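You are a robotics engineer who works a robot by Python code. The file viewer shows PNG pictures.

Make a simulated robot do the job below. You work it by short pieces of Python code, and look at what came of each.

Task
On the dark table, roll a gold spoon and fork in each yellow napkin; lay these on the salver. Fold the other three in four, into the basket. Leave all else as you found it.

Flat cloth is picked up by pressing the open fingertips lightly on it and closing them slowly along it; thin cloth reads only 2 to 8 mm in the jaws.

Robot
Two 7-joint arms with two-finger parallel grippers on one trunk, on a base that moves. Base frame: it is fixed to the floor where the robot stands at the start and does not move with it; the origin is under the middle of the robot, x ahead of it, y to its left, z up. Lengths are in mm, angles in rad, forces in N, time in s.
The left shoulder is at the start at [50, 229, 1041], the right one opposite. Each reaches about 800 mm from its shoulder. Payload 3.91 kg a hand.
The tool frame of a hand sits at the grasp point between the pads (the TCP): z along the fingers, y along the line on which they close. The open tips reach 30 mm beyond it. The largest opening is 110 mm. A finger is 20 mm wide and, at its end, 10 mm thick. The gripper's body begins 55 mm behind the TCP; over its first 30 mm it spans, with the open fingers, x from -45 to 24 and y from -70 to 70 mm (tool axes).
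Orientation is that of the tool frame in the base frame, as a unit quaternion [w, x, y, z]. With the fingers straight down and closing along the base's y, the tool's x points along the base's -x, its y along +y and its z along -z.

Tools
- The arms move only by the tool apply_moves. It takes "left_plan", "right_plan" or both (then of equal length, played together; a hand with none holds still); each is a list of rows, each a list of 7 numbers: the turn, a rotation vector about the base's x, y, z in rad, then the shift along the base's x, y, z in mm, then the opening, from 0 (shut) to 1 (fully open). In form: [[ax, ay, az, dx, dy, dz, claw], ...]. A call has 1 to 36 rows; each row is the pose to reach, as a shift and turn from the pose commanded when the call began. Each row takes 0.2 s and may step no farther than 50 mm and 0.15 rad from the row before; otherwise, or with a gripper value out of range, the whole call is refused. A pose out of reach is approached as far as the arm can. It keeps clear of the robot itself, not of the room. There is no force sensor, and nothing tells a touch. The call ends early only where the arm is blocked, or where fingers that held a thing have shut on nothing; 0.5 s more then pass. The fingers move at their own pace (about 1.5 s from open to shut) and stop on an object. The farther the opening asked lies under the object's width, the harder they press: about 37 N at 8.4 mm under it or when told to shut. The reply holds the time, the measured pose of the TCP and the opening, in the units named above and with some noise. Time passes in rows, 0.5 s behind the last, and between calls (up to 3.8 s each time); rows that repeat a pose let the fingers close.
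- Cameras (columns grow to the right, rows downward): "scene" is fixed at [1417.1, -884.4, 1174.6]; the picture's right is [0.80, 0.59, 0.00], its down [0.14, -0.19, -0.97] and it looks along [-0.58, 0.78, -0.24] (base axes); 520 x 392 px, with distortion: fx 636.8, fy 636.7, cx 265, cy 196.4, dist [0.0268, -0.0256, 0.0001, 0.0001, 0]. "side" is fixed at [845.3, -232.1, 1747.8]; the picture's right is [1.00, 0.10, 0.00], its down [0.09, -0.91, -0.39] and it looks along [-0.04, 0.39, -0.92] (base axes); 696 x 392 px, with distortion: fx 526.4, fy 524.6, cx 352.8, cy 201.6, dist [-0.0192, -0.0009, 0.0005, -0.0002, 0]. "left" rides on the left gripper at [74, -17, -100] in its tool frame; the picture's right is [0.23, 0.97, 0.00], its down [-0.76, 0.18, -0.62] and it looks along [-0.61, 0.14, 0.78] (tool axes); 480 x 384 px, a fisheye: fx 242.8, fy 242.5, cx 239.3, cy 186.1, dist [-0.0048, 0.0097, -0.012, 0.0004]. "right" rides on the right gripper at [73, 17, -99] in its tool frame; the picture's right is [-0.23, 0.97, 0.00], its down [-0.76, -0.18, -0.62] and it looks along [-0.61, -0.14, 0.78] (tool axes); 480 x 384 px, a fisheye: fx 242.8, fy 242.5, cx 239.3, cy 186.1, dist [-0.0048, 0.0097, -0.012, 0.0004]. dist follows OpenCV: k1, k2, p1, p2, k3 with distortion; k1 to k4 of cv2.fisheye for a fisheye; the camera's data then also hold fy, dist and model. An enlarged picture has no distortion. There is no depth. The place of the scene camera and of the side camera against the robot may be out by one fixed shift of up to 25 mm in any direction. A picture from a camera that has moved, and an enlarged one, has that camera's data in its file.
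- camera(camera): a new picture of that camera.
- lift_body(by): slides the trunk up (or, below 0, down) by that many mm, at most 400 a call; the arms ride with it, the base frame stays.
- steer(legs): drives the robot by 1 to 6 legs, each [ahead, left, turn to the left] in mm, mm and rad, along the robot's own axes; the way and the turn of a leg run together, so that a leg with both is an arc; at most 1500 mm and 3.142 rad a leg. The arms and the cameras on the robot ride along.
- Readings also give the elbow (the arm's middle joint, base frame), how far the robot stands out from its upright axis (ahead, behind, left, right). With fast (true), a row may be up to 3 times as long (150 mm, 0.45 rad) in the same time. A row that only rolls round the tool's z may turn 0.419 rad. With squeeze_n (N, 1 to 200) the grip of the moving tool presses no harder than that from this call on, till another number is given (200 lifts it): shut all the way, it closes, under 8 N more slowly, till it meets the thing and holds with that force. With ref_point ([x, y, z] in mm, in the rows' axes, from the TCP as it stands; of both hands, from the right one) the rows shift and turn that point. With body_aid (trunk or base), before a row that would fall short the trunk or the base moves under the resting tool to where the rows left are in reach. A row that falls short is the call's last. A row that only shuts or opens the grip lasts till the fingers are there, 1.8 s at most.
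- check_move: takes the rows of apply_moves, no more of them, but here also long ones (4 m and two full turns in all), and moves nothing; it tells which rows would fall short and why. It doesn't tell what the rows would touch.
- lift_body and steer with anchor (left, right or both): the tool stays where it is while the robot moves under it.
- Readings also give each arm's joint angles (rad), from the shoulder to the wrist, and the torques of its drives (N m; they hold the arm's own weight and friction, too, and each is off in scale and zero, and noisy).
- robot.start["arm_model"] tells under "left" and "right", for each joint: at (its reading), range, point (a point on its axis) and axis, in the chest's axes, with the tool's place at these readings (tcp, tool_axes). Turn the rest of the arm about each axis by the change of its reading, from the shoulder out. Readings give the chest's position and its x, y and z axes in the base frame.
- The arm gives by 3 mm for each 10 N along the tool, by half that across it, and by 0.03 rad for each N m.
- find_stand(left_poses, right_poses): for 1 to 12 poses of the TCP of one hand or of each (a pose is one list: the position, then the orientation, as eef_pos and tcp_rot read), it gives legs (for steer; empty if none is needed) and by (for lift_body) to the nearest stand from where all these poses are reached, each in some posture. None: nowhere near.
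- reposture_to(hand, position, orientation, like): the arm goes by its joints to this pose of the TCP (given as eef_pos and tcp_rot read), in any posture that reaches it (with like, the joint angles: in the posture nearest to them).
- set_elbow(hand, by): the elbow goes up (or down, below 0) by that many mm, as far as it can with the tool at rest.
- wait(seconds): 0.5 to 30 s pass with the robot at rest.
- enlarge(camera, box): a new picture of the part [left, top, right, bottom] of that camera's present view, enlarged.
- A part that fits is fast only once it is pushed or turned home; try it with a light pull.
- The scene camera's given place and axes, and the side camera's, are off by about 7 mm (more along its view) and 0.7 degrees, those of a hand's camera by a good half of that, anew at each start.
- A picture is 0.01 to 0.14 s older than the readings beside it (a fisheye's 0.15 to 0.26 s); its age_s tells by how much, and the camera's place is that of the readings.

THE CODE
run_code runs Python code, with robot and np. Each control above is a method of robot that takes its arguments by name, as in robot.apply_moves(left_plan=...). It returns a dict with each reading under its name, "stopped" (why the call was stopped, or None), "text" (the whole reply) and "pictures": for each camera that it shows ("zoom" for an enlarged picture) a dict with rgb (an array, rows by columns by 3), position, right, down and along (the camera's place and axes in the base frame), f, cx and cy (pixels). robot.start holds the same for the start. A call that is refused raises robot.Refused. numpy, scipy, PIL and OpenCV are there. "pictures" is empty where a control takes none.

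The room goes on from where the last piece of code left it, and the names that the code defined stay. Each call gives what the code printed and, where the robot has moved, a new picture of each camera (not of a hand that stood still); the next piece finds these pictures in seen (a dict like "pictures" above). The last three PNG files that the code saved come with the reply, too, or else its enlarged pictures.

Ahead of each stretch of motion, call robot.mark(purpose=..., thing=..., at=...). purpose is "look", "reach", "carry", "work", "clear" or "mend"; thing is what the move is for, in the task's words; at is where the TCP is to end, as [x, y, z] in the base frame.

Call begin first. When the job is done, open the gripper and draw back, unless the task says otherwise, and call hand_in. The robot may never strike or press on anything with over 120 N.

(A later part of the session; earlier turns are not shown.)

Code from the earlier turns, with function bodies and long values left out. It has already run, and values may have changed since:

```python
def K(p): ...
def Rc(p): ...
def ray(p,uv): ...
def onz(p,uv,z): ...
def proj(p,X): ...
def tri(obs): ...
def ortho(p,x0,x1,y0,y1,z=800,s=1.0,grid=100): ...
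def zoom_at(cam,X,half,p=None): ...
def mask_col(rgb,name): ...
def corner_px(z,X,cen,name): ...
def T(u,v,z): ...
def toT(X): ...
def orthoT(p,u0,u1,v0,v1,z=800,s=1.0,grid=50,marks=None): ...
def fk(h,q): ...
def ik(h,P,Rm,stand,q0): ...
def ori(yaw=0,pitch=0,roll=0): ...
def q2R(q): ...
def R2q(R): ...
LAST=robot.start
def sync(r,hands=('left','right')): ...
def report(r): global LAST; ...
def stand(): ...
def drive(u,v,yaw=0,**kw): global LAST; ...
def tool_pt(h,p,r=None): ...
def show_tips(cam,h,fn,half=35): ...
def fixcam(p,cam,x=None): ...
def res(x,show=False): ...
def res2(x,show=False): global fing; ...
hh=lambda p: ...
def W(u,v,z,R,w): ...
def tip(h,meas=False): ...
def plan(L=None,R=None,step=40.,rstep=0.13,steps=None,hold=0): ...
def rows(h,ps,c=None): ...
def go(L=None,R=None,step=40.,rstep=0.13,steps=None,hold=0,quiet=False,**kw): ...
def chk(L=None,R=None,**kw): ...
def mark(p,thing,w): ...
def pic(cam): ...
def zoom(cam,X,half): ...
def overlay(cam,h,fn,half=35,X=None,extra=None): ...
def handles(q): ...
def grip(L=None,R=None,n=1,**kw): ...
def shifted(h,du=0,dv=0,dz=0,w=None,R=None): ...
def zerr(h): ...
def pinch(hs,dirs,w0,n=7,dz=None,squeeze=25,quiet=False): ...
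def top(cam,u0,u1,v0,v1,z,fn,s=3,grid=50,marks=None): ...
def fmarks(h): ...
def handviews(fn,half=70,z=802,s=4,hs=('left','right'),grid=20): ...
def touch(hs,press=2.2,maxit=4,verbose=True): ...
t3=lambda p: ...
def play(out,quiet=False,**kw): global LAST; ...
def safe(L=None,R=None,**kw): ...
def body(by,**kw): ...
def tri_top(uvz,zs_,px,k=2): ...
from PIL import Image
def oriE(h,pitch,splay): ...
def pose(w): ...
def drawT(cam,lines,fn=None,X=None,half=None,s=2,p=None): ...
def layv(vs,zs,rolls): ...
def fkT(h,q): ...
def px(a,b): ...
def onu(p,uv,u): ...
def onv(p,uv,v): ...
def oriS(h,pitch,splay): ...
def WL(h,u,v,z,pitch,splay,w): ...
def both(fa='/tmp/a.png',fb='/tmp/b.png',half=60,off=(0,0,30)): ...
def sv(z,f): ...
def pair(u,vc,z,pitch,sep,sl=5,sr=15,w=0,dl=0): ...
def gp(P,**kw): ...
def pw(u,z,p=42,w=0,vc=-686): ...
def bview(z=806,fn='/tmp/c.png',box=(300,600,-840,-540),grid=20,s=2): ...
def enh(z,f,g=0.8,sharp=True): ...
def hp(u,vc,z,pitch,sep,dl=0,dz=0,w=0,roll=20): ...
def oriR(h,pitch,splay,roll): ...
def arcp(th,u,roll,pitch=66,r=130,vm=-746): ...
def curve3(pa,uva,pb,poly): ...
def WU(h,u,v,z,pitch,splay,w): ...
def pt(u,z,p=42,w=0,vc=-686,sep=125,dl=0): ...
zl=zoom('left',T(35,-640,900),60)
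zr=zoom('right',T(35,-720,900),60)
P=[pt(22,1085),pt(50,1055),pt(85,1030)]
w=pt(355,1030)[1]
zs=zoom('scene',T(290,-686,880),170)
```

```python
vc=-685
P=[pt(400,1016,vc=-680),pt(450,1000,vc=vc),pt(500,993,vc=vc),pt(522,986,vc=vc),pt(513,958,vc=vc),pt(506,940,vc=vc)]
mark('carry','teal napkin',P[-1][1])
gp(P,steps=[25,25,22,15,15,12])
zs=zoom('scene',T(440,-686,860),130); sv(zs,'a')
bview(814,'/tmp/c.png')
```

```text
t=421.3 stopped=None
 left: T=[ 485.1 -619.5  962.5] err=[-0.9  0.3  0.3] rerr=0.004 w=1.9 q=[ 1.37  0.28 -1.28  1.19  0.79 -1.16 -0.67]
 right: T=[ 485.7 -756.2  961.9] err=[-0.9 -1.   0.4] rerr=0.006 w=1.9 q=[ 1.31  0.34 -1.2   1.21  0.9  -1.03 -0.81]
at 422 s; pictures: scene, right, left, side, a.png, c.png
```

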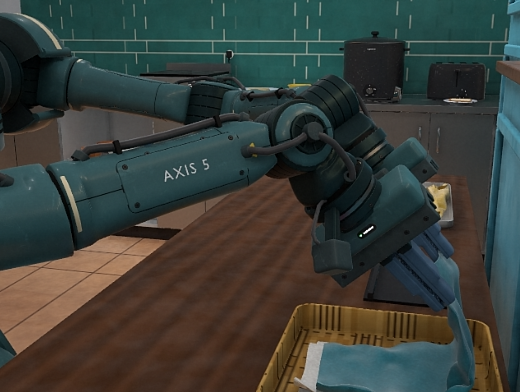

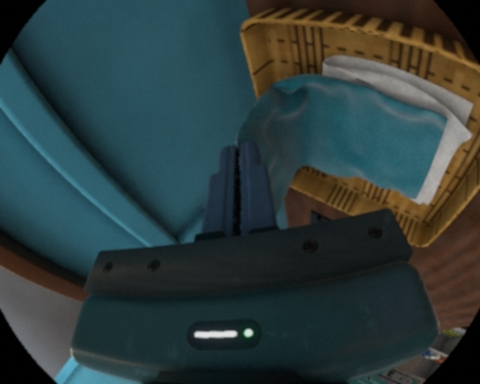

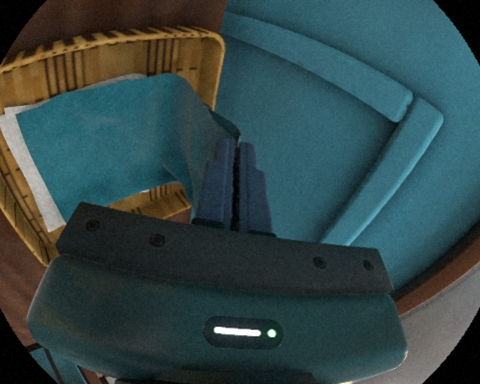

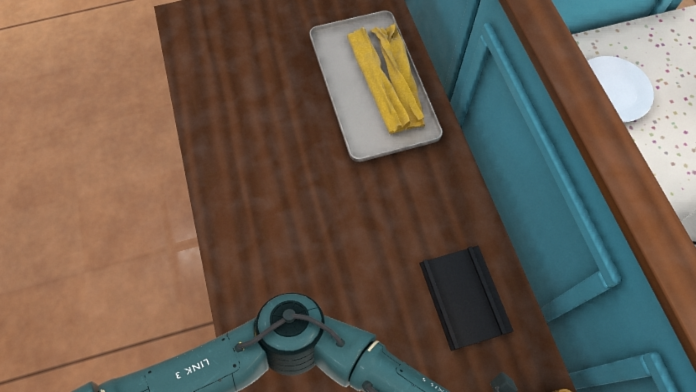

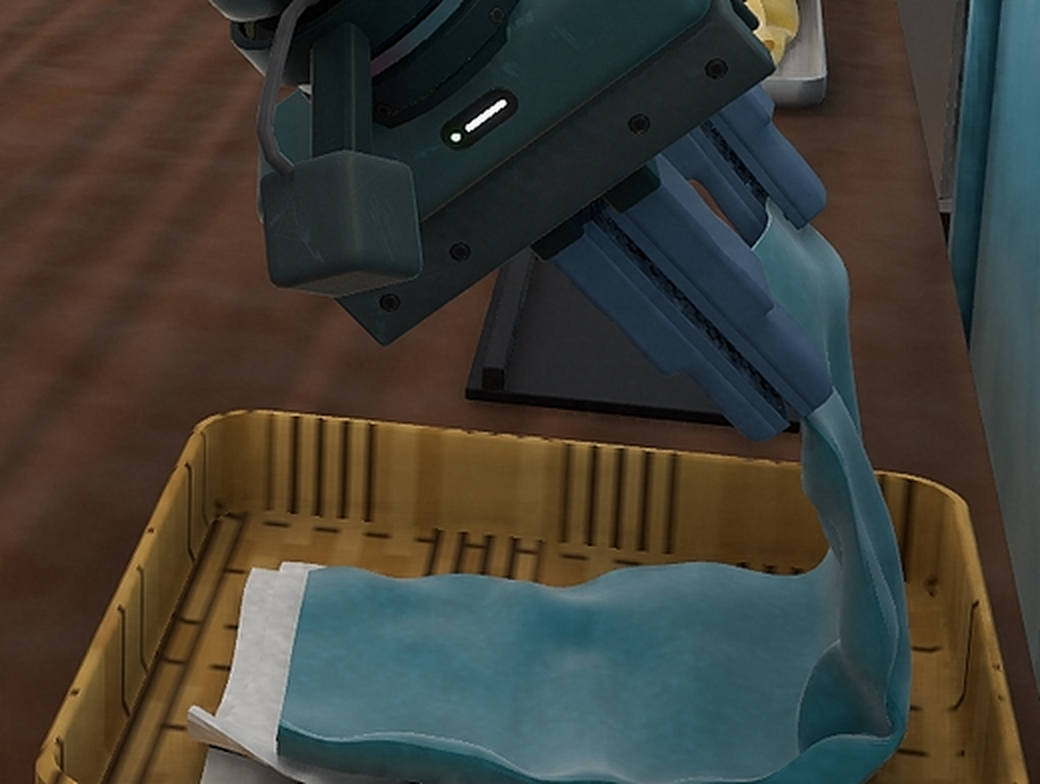

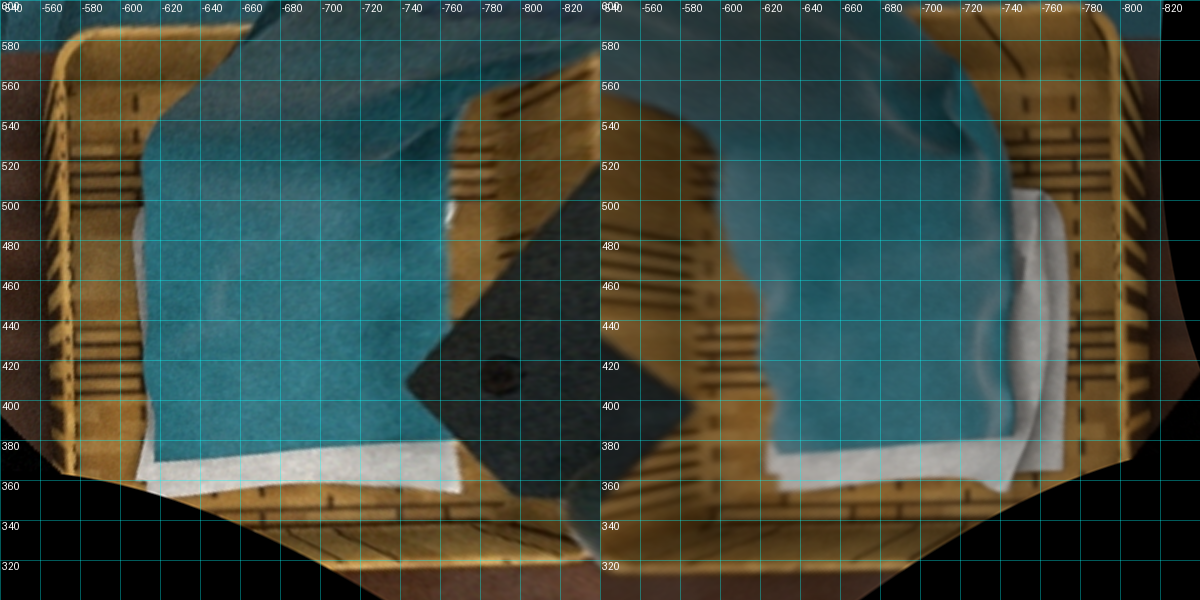

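```python
zl=zoom('left',T(385,-630,818),45); enh(zl,'a',0.7)
zr=zoom('right',T(390,-740,822),45); enh(zr,'b',0.7)
zs=zoom('scene',T(385,-680,820),45); enh(zs,'c',0.7)
```

```text
at 422 s; pictures: a.png, b.png, c.png
```

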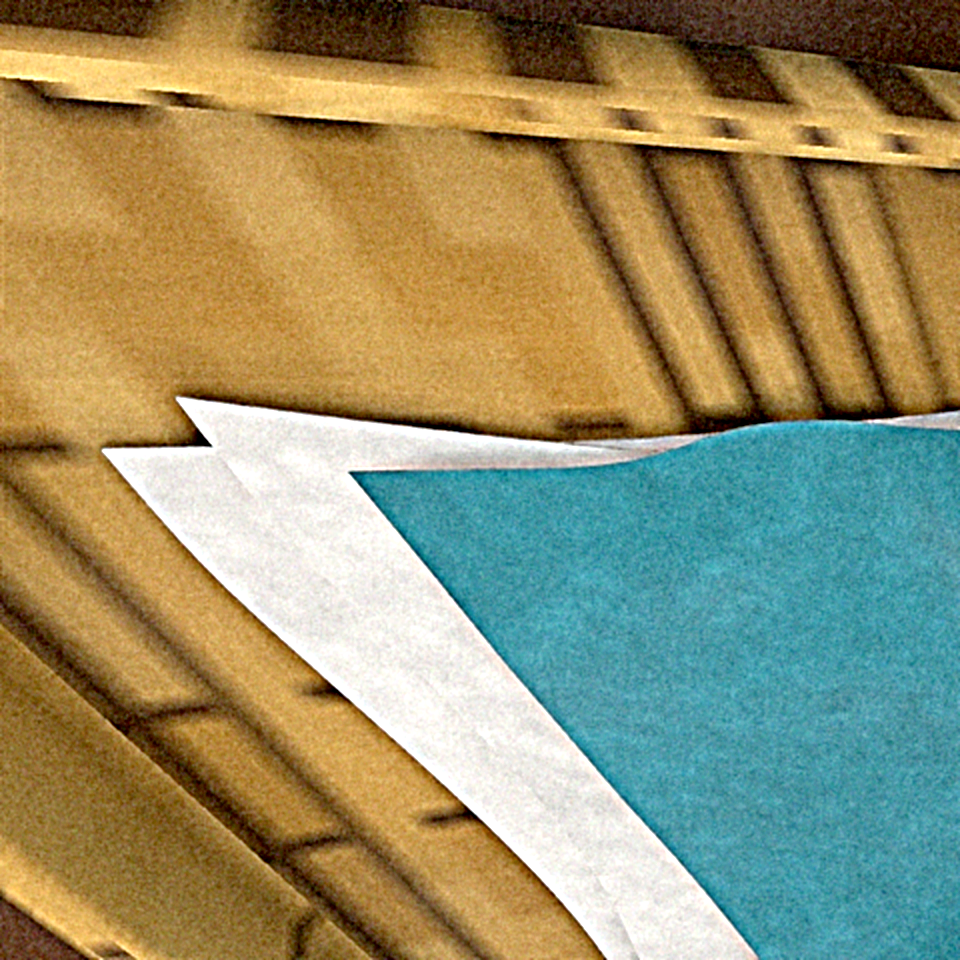

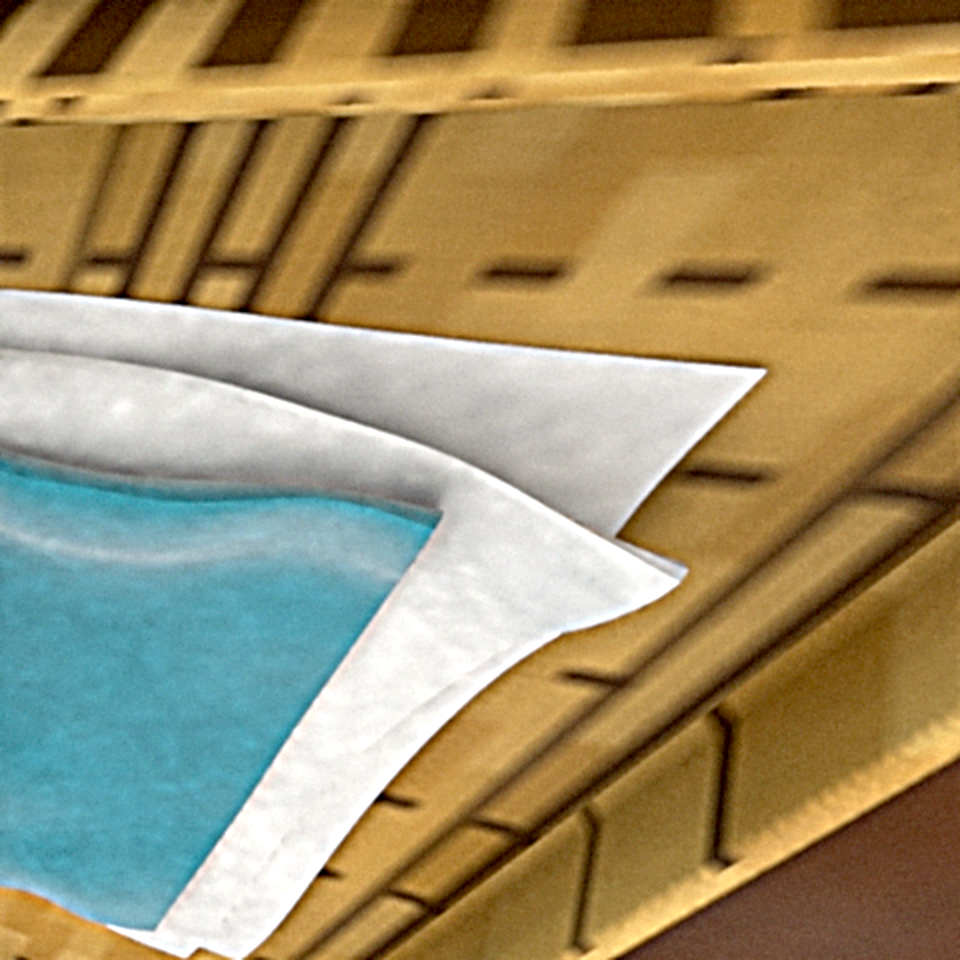

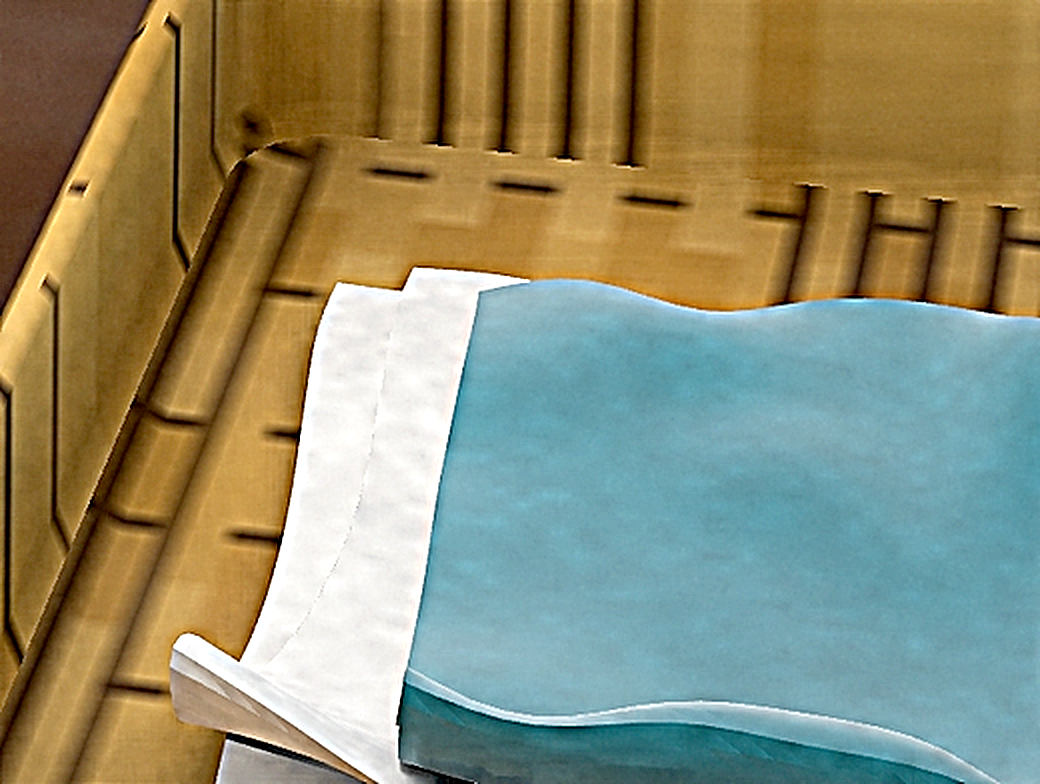

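```python
X,e=tri([(zl,px(350,472)),(zr,px(158,928))]); print(toT(X),e)
X,e=tri([(zl,px(350,472)),(zs,px(478,292))]); print(toT(X),e)
X,e=tri([(zr,px(443,513)),(zs,px(398,735))]); print(toT(X),e)
X,e=tri([(zr,px(688,572)),(zs,px(172,680))]); print('white curl',toT(X),e)
print([toT(onz(zl,px(350,472),z)).round(1) for z in (810,815,820)])
print([toT(onz(zr,px(443,513),z)).round(1) for z in (815,820,825,830)])
```

```text
[ 368.61 -620.27  805.82] [1.02 1.02]
[ 369.   -619.02  808.96] [0.81 0.81]
[ 384.37 -754.9   828.08] [0.15 0.15]
white curl [ 359.68 -752.96  829.71] [0.3 0.3]
[array([ 368.4, -618.7,  810. ]), array([ 369.3, -616.7,  815. ]), array([ 370.3, -614.7,  820. ])]
[array([ 382., -747.,  815.]), array([ 383., -750.,  820.]), array([ 383.9, -753. ,  825. ]), array([ 384.9, -756.1,  830. ])]
at 422 s; pictures: none, as the robot has not moved
```

```python
def p2(uL,zL,uR,zR,p,w=0,vL=-629,vR=-753): return W(uL,vL,zL,oriS('left',p,5),w),W(uR,vR,zR,oriS('right',p,15),w)
P=[p2(484,933,488,936,40,vL=-624,vR=-749),p2(447,914,456,921,36,vL=-627,vR=-751),p2(413,881,425,891,30),p2(393,849,407,861,25),p2(386,827,400,841,23)]
mark('work','teal napkin',P[-1][1])
gp(P,steps=[18,20,20,18,12])
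zs=zoom('scene',T(440,-686,840),100); sv(zs,'a')
zl=zoom('left',T(385,-630,818),60); enh(zl,'b',0.7)
zr=zoom('right',T(390,-750,830),60); enh(zr,'c',0.7)
```

```text
t=424.1 stopped=None
 left: T=[ 373.4 -626.4  854.8] err=[-0.9  0.   0.3] rerr=0.005 w=1.9 q=[ 1.18  0.38 -1.31  1.46  0.9  -1.35 -0.54]
 right: T=[ 387.9 -760.8  867.2] err=[-0.8 -0.  -0.5] rerr=0.003 w=1.9 q=[ 1.18  0.45 -1.25  1.44  1.05 -1.2  -0.69]
at 424 s; pictures: scene, right, left, side, a.png, b.png, c.png
```

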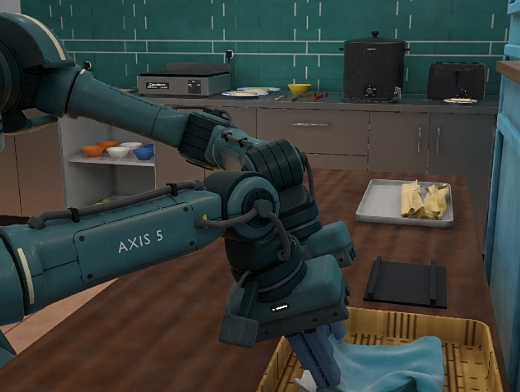

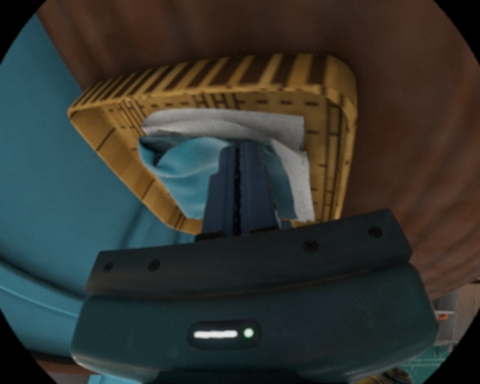

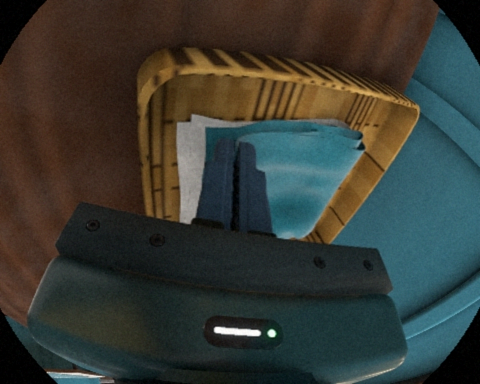

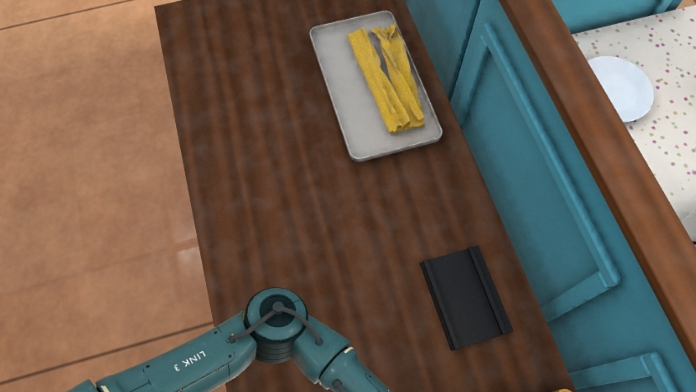

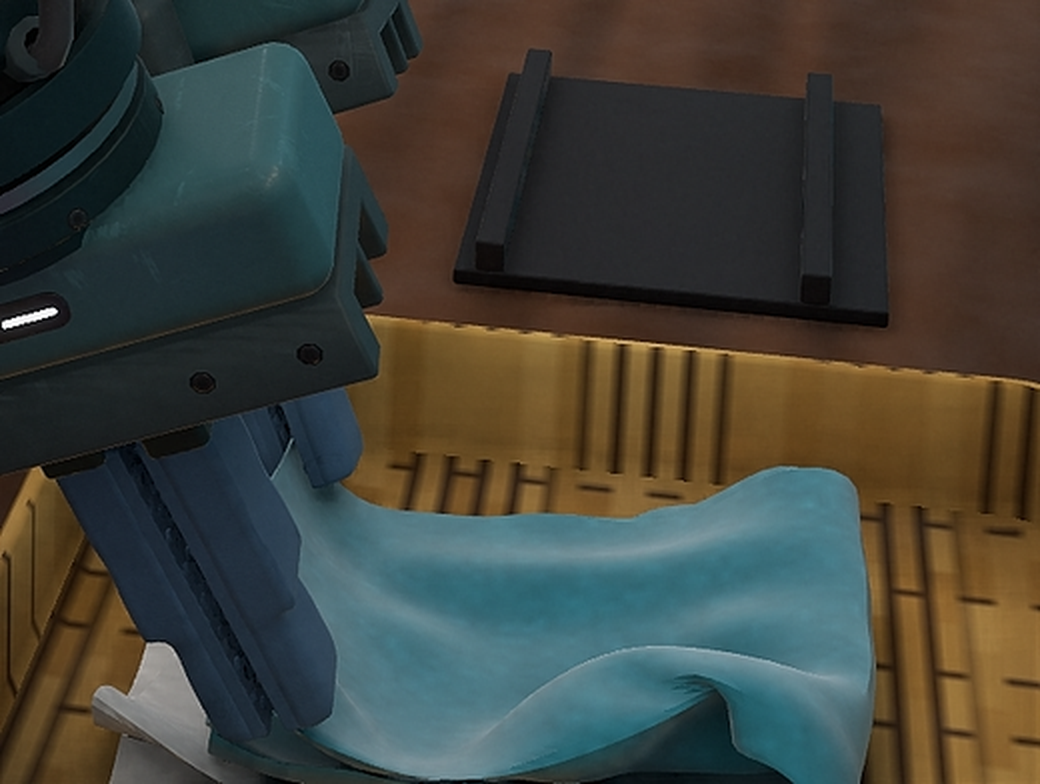

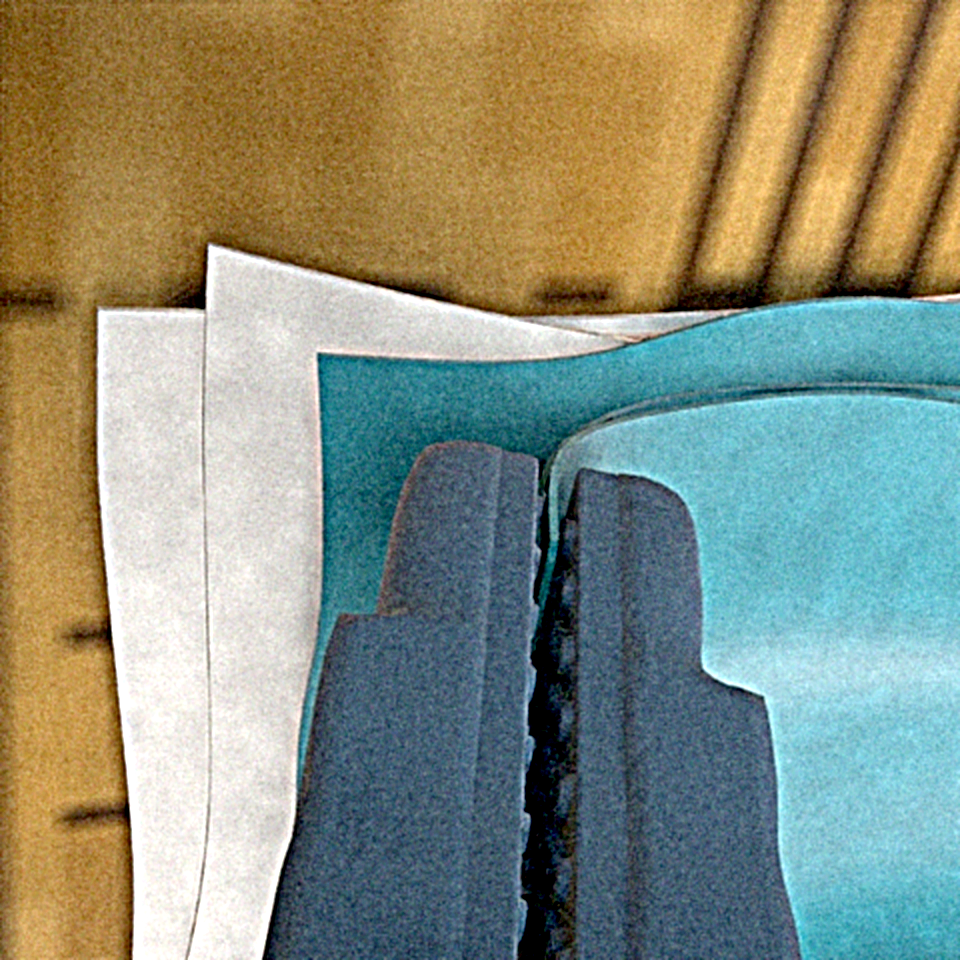

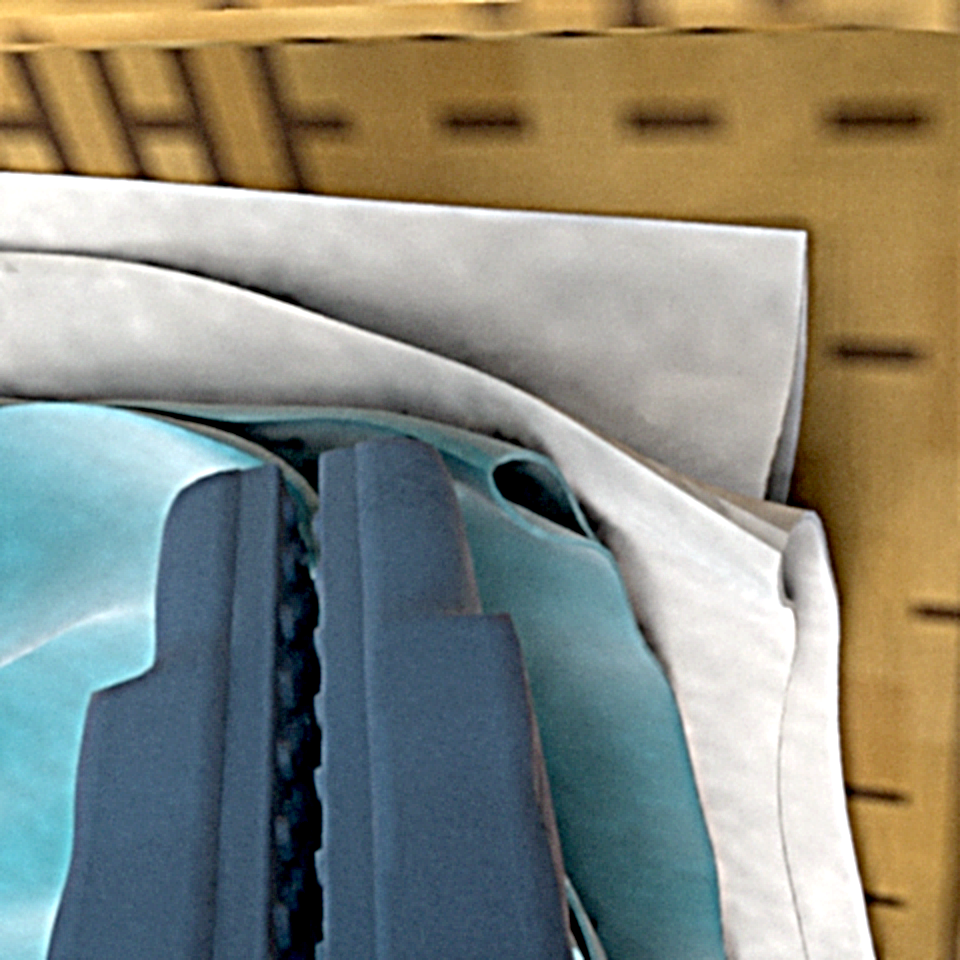

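```python
P=[p2(385,826,399,840,23,w=14,vL=-628),p2(376,849,390,863,23,w=16,vL=-628),p2(356,905,368,915,23,w=18,vL=-622,vR=-760)]
mark('clear','teal napkin',P[-1][1])
gp(P,steps=[5,15,30])
zs=zoom('scene',T(440,-686,830),90); sv(zs,'a')
bview(818,'/tmp/c.png')
```

```text
t=426.2 stopped=None
 left: T=[ 343.7 -619.3  932.5] err=[-0.6  0.1 -0. ] rerr=0.003 w=17.0 q=[ 1.29  0.44 -1.25  1.65  1.01 -1.52 -0.47]
 right: T=[ 356.  -768.3  941.8] err=[-0.7 -0.5  0.1] rerr=0.003 w=16.5 q=[ 1.26  0.53 -1.18  1.64  1.12 -1.37 -0.6 ]
at 426 s; pictures: scene, right, left, side, a.png, c.png
```

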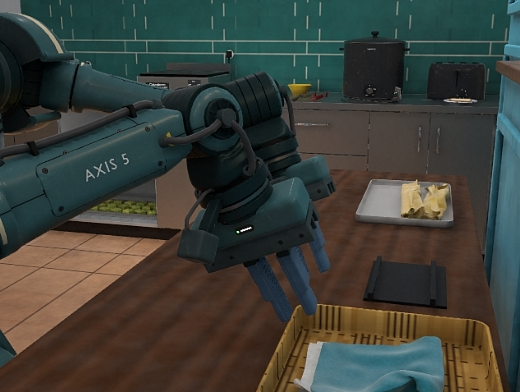

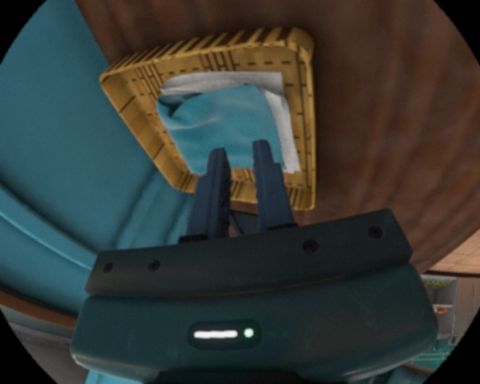

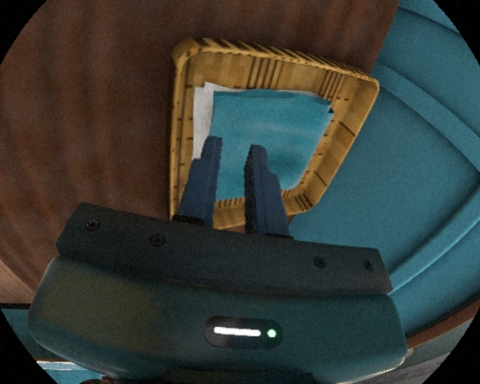

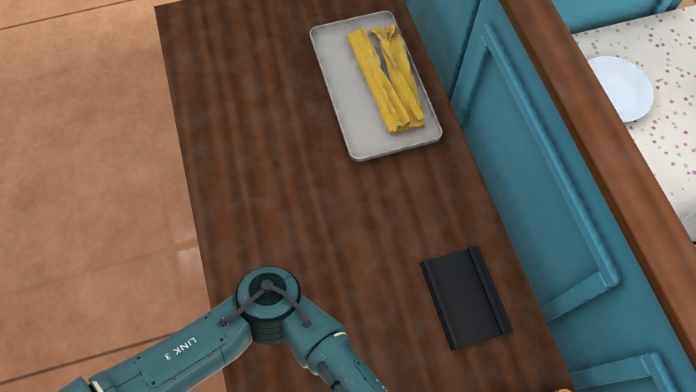

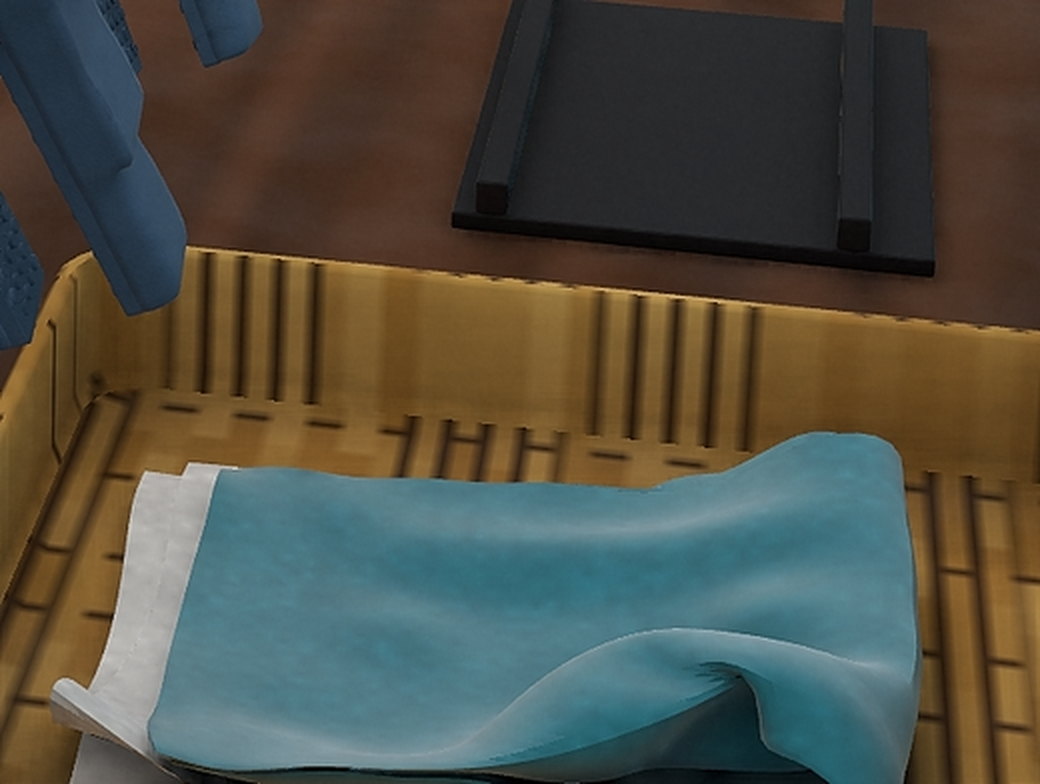

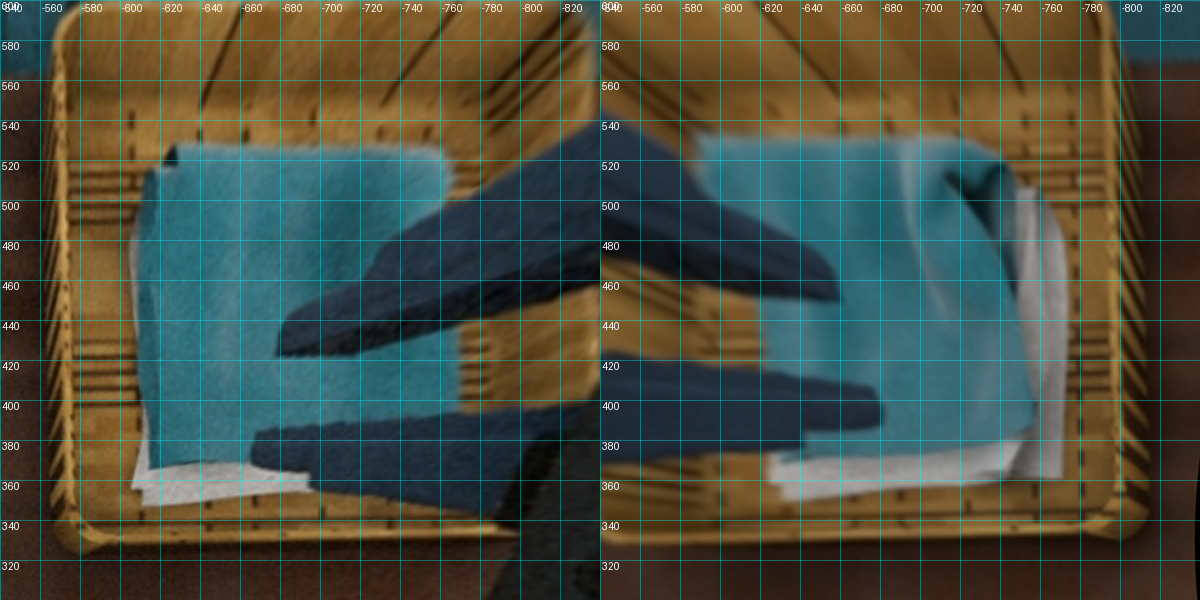

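```python
zl=zoom('left',T(440,-630,818),75); enh(zl,'a',0.7)
zr=zoom('right',T(450,-740,830),75); enh(zr,'b',0.7)
zl2=zoom('left',T(372,-622,812),22); enh(zl2,'c',0.7)
```

```text
at 426 s; pictures: a.png, b.png, c.png
```

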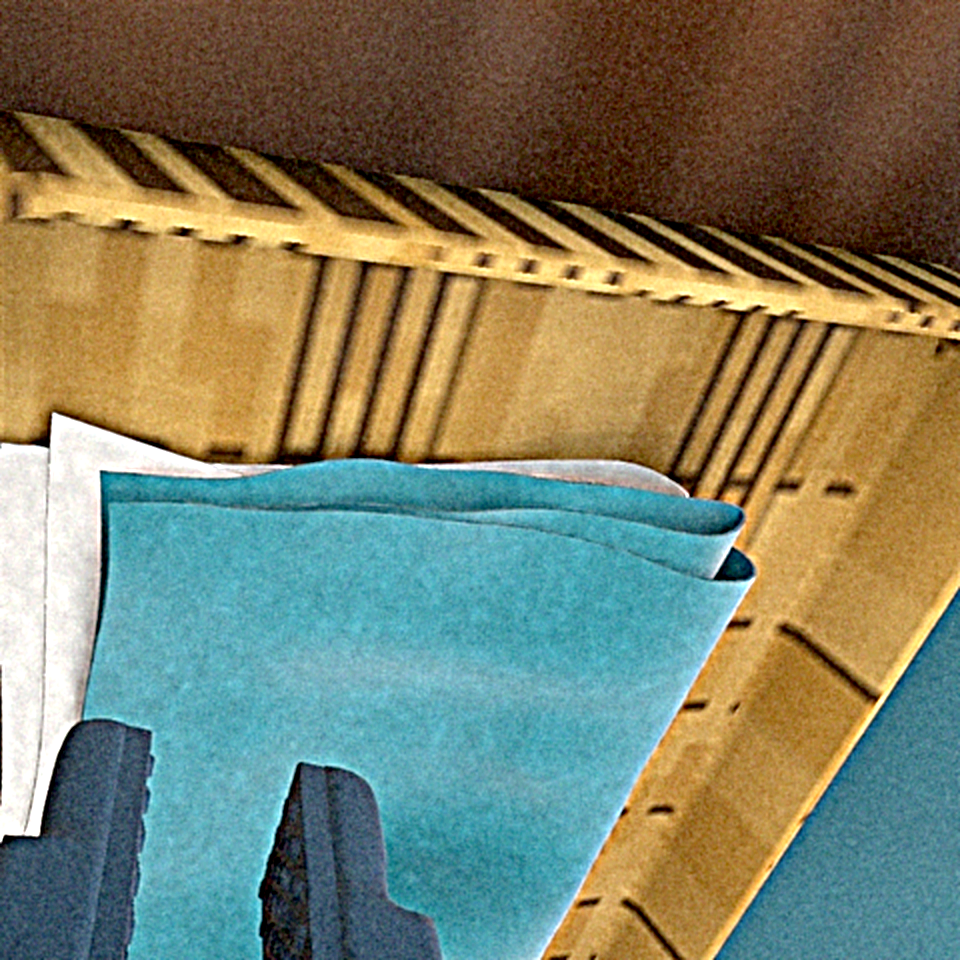

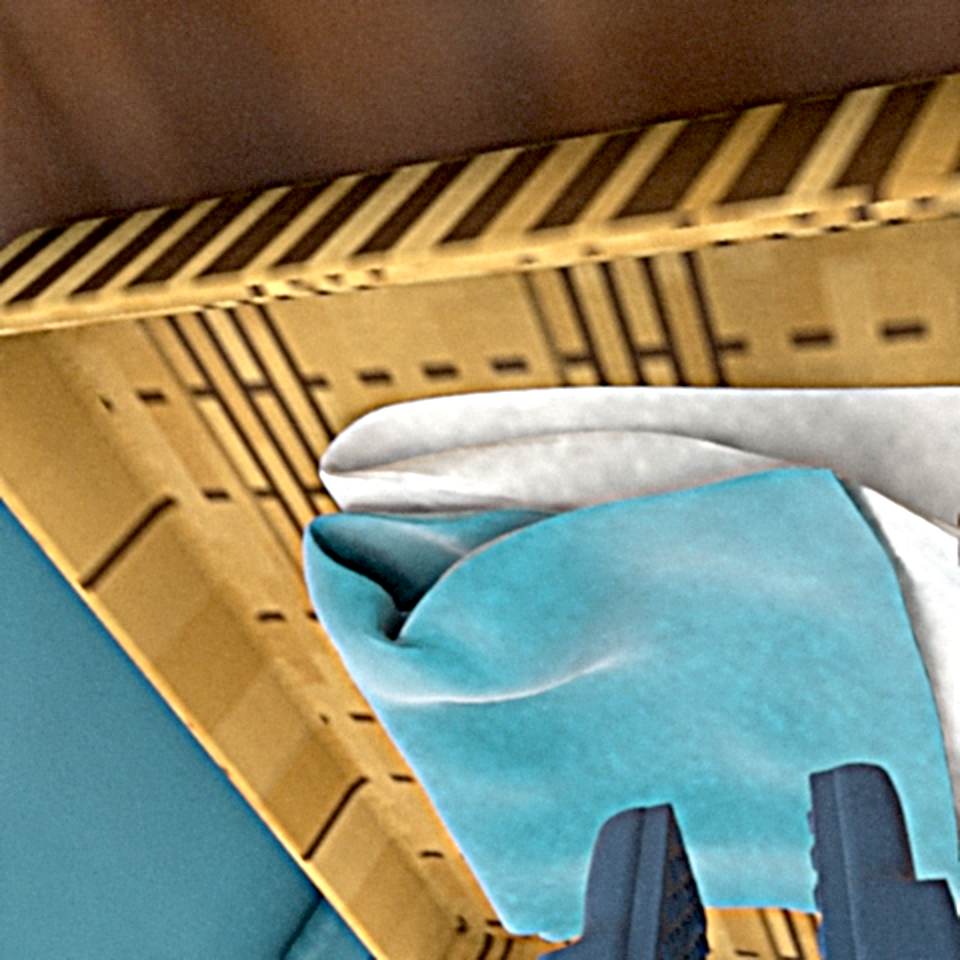

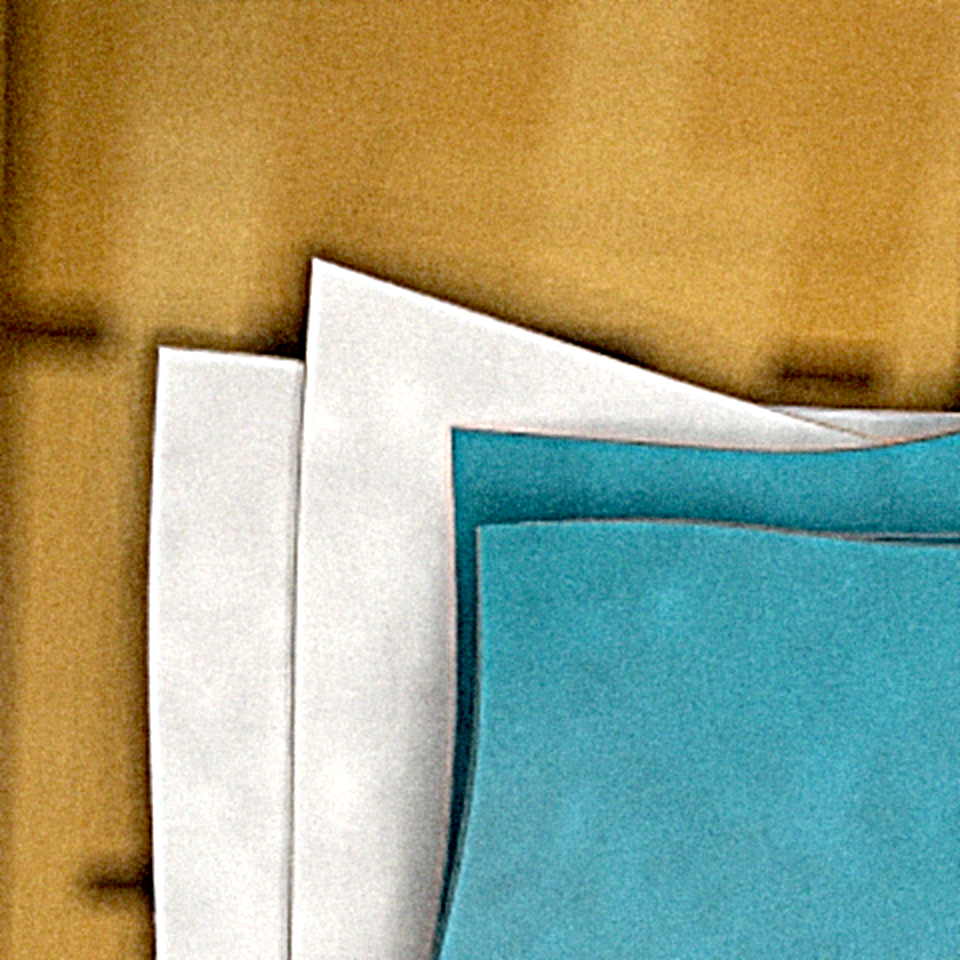

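```python
ims=[]
for c in ('left','right'):
    p=robot.start['pictures'][c]; print(c,toT(np.array(p['position'])).round(), (toT(np.array(p['position'])+np.array(p['along']))-toT(np.array(p['position']))).round(2))
    ims.append(np.array(Image.fromarray(p['rgb']).resize((960,768),Image.LANCZOS)))
Image.fromarray(np.hstack(ims)).save('/tmp/a.png')
print(LAST['stands out'], toT(np.array(LAST['right_elbow'])), toT(np.array(LAST['left_elbow'])))
Image.fromarray(pic('left')['rgb']).resize((960,768),Image.LANCZOS).save('/tmp/b.png')
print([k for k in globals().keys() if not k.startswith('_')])
```

```text
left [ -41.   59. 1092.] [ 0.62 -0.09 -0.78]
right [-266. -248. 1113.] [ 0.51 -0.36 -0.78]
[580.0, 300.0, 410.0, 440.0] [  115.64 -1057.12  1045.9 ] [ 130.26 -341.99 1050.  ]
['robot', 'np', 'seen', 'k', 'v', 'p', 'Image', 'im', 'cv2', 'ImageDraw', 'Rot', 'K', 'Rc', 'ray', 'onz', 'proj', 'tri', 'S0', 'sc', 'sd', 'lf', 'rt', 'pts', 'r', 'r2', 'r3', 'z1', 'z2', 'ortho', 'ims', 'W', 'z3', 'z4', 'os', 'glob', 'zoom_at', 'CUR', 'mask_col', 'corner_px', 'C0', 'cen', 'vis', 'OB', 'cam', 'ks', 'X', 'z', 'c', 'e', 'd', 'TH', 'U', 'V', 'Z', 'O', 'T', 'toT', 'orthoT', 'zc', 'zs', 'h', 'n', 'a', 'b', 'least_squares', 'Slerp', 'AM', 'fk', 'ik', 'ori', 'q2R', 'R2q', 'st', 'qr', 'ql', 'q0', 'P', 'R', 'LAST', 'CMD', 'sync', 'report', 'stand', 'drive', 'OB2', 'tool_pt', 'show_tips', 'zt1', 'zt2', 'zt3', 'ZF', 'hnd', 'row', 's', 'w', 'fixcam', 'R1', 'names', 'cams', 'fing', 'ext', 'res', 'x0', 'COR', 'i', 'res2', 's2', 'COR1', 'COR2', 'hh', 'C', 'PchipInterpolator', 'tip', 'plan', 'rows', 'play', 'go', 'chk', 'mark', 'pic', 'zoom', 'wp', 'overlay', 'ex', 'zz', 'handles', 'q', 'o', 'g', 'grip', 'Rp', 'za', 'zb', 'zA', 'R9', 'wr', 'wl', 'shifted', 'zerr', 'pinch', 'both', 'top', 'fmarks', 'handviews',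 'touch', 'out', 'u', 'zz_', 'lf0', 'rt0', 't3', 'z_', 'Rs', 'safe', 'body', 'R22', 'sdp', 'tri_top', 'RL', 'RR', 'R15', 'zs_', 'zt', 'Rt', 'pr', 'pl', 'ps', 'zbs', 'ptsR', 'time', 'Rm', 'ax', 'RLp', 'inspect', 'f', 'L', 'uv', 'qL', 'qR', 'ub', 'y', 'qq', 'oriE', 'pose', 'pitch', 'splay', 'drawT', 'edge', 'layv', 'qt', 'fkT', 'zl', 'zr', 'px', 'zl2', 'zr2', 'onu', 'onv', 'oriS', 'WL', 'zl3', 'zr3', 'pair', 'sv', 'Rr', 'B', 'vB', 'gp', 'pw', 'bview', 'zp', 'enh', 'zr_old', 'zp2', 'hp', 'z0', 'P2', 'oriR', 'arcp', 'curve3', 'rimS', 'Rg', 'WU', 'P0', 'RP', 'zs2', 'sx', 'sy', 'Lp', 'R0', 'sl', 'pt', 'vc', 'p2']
at 426 s; pictures: a.png, b.png
```

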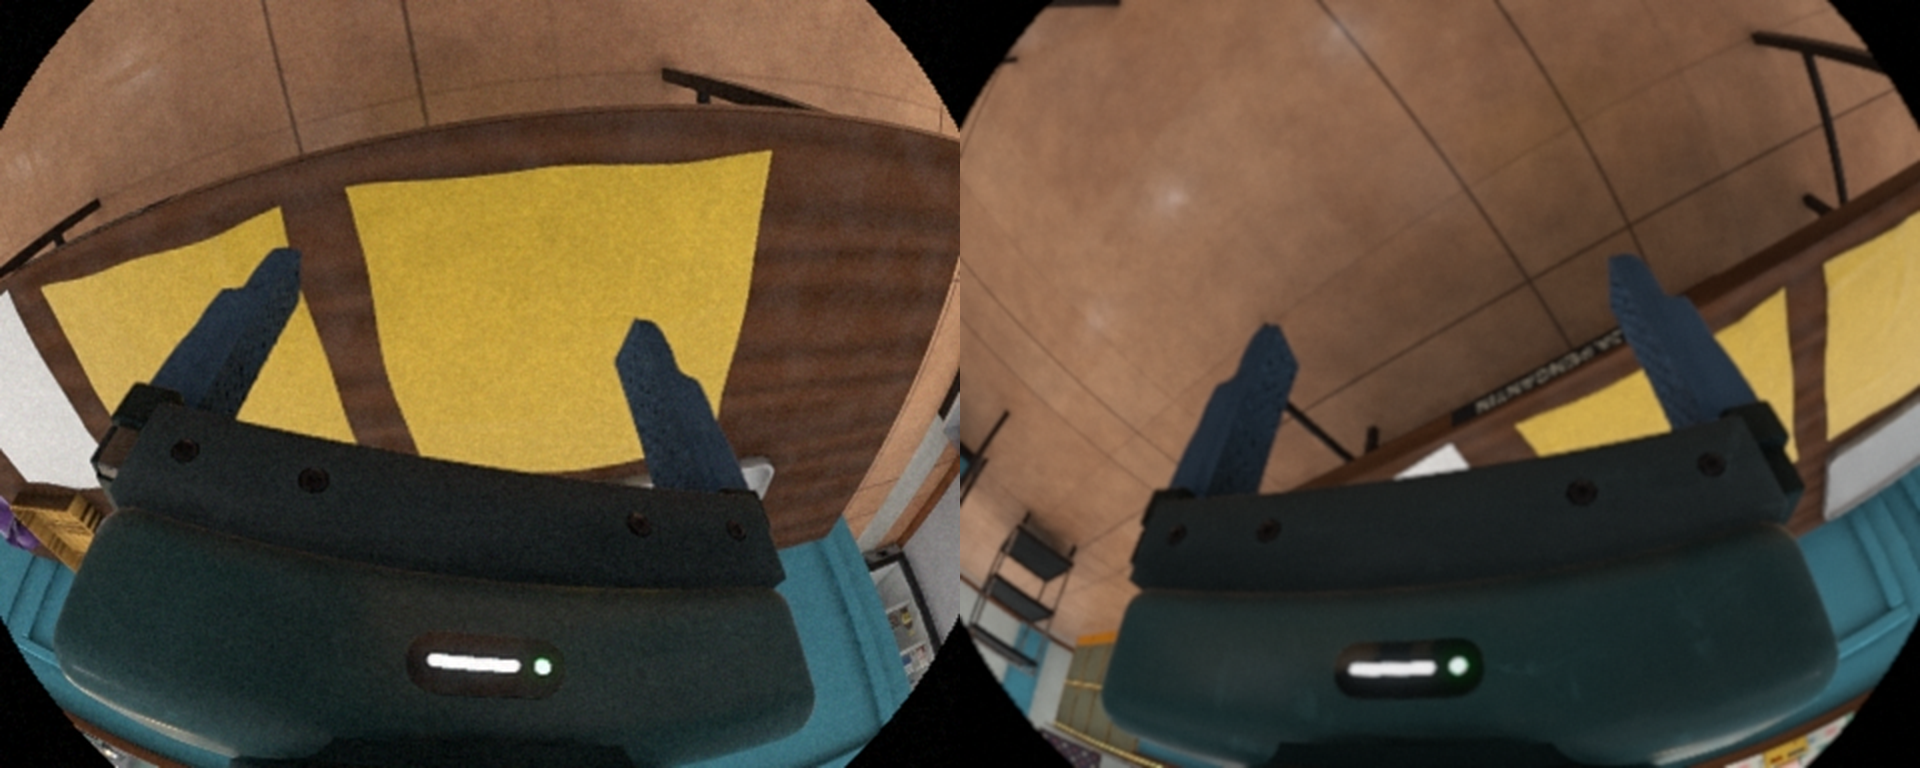

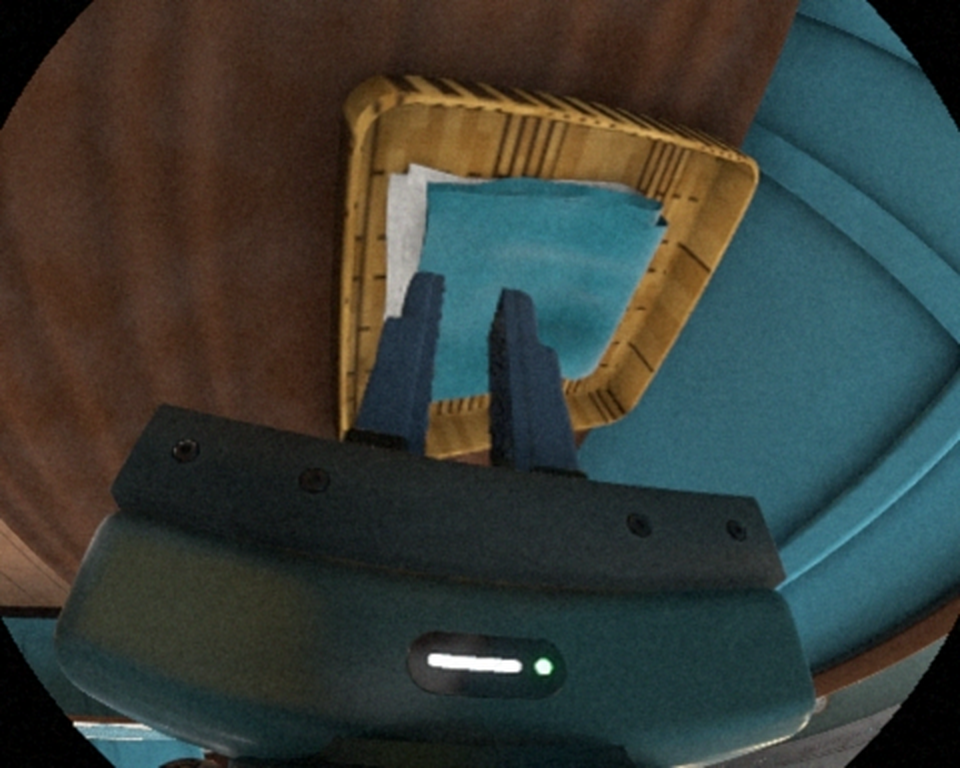

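```python
Lw=W(345,-885,925,oriS('left',22,6),40); Rw=W(420,-1045,945,oriS('right',22,0),40)
mark('reach','purple napkin',Lw)
drive(-200,-810)
sync(LAST)
safe(L=[Lw],R=[Rw])
zl=zoom('left',T(430,-990,810),80); enh(zl,'a',0.65)
zr=zoom('right',T(430,-990,810),95); enh(zr,'b',0.65)
bview(806,'/tmp/c.png',box=(280,580,-1110,-860),s=2.4)
```

```text
t=428.0 stopped=None
 left: T=[ 340.6 -743.1  932.8] err=[0. 0. 0.] rerr=0.000 w=17.0 q=[ 1.29  0.44 -1.25  1.65  1.01 -1.52 -0.47]
 right: T=[ 352.6 -892.1  941.6] err=[0. 0. 0.] rerr=0.000 w=16.5 q=[ 1.26  0.53 -1.18  1.64  1.12 -1.37 -0.6 ]
stand (array([-196.84, -807.95]), np.float64(-0.13486847561006235))
t=430.0 stopped=None
 left: T=[ 333.7 -882.5  952.9] err=[-0.1 -0.6  0.2] rerr=0.005 w=40.0 q=[ 1.36  0.04 -1.27  1.35  0.97 -1.57 -0.37]
 right: T=[  408.6 -1044.8   972.2] err=[-0.2  0.2 -0.6] rerr=0.004 w=40.5 q=[ 1.38  0.65 -1.18  1.4   1.13 -1.51 -0.91]
at 430 s; pictures: scene, right, left, side, a.png, b.png, c.png
```

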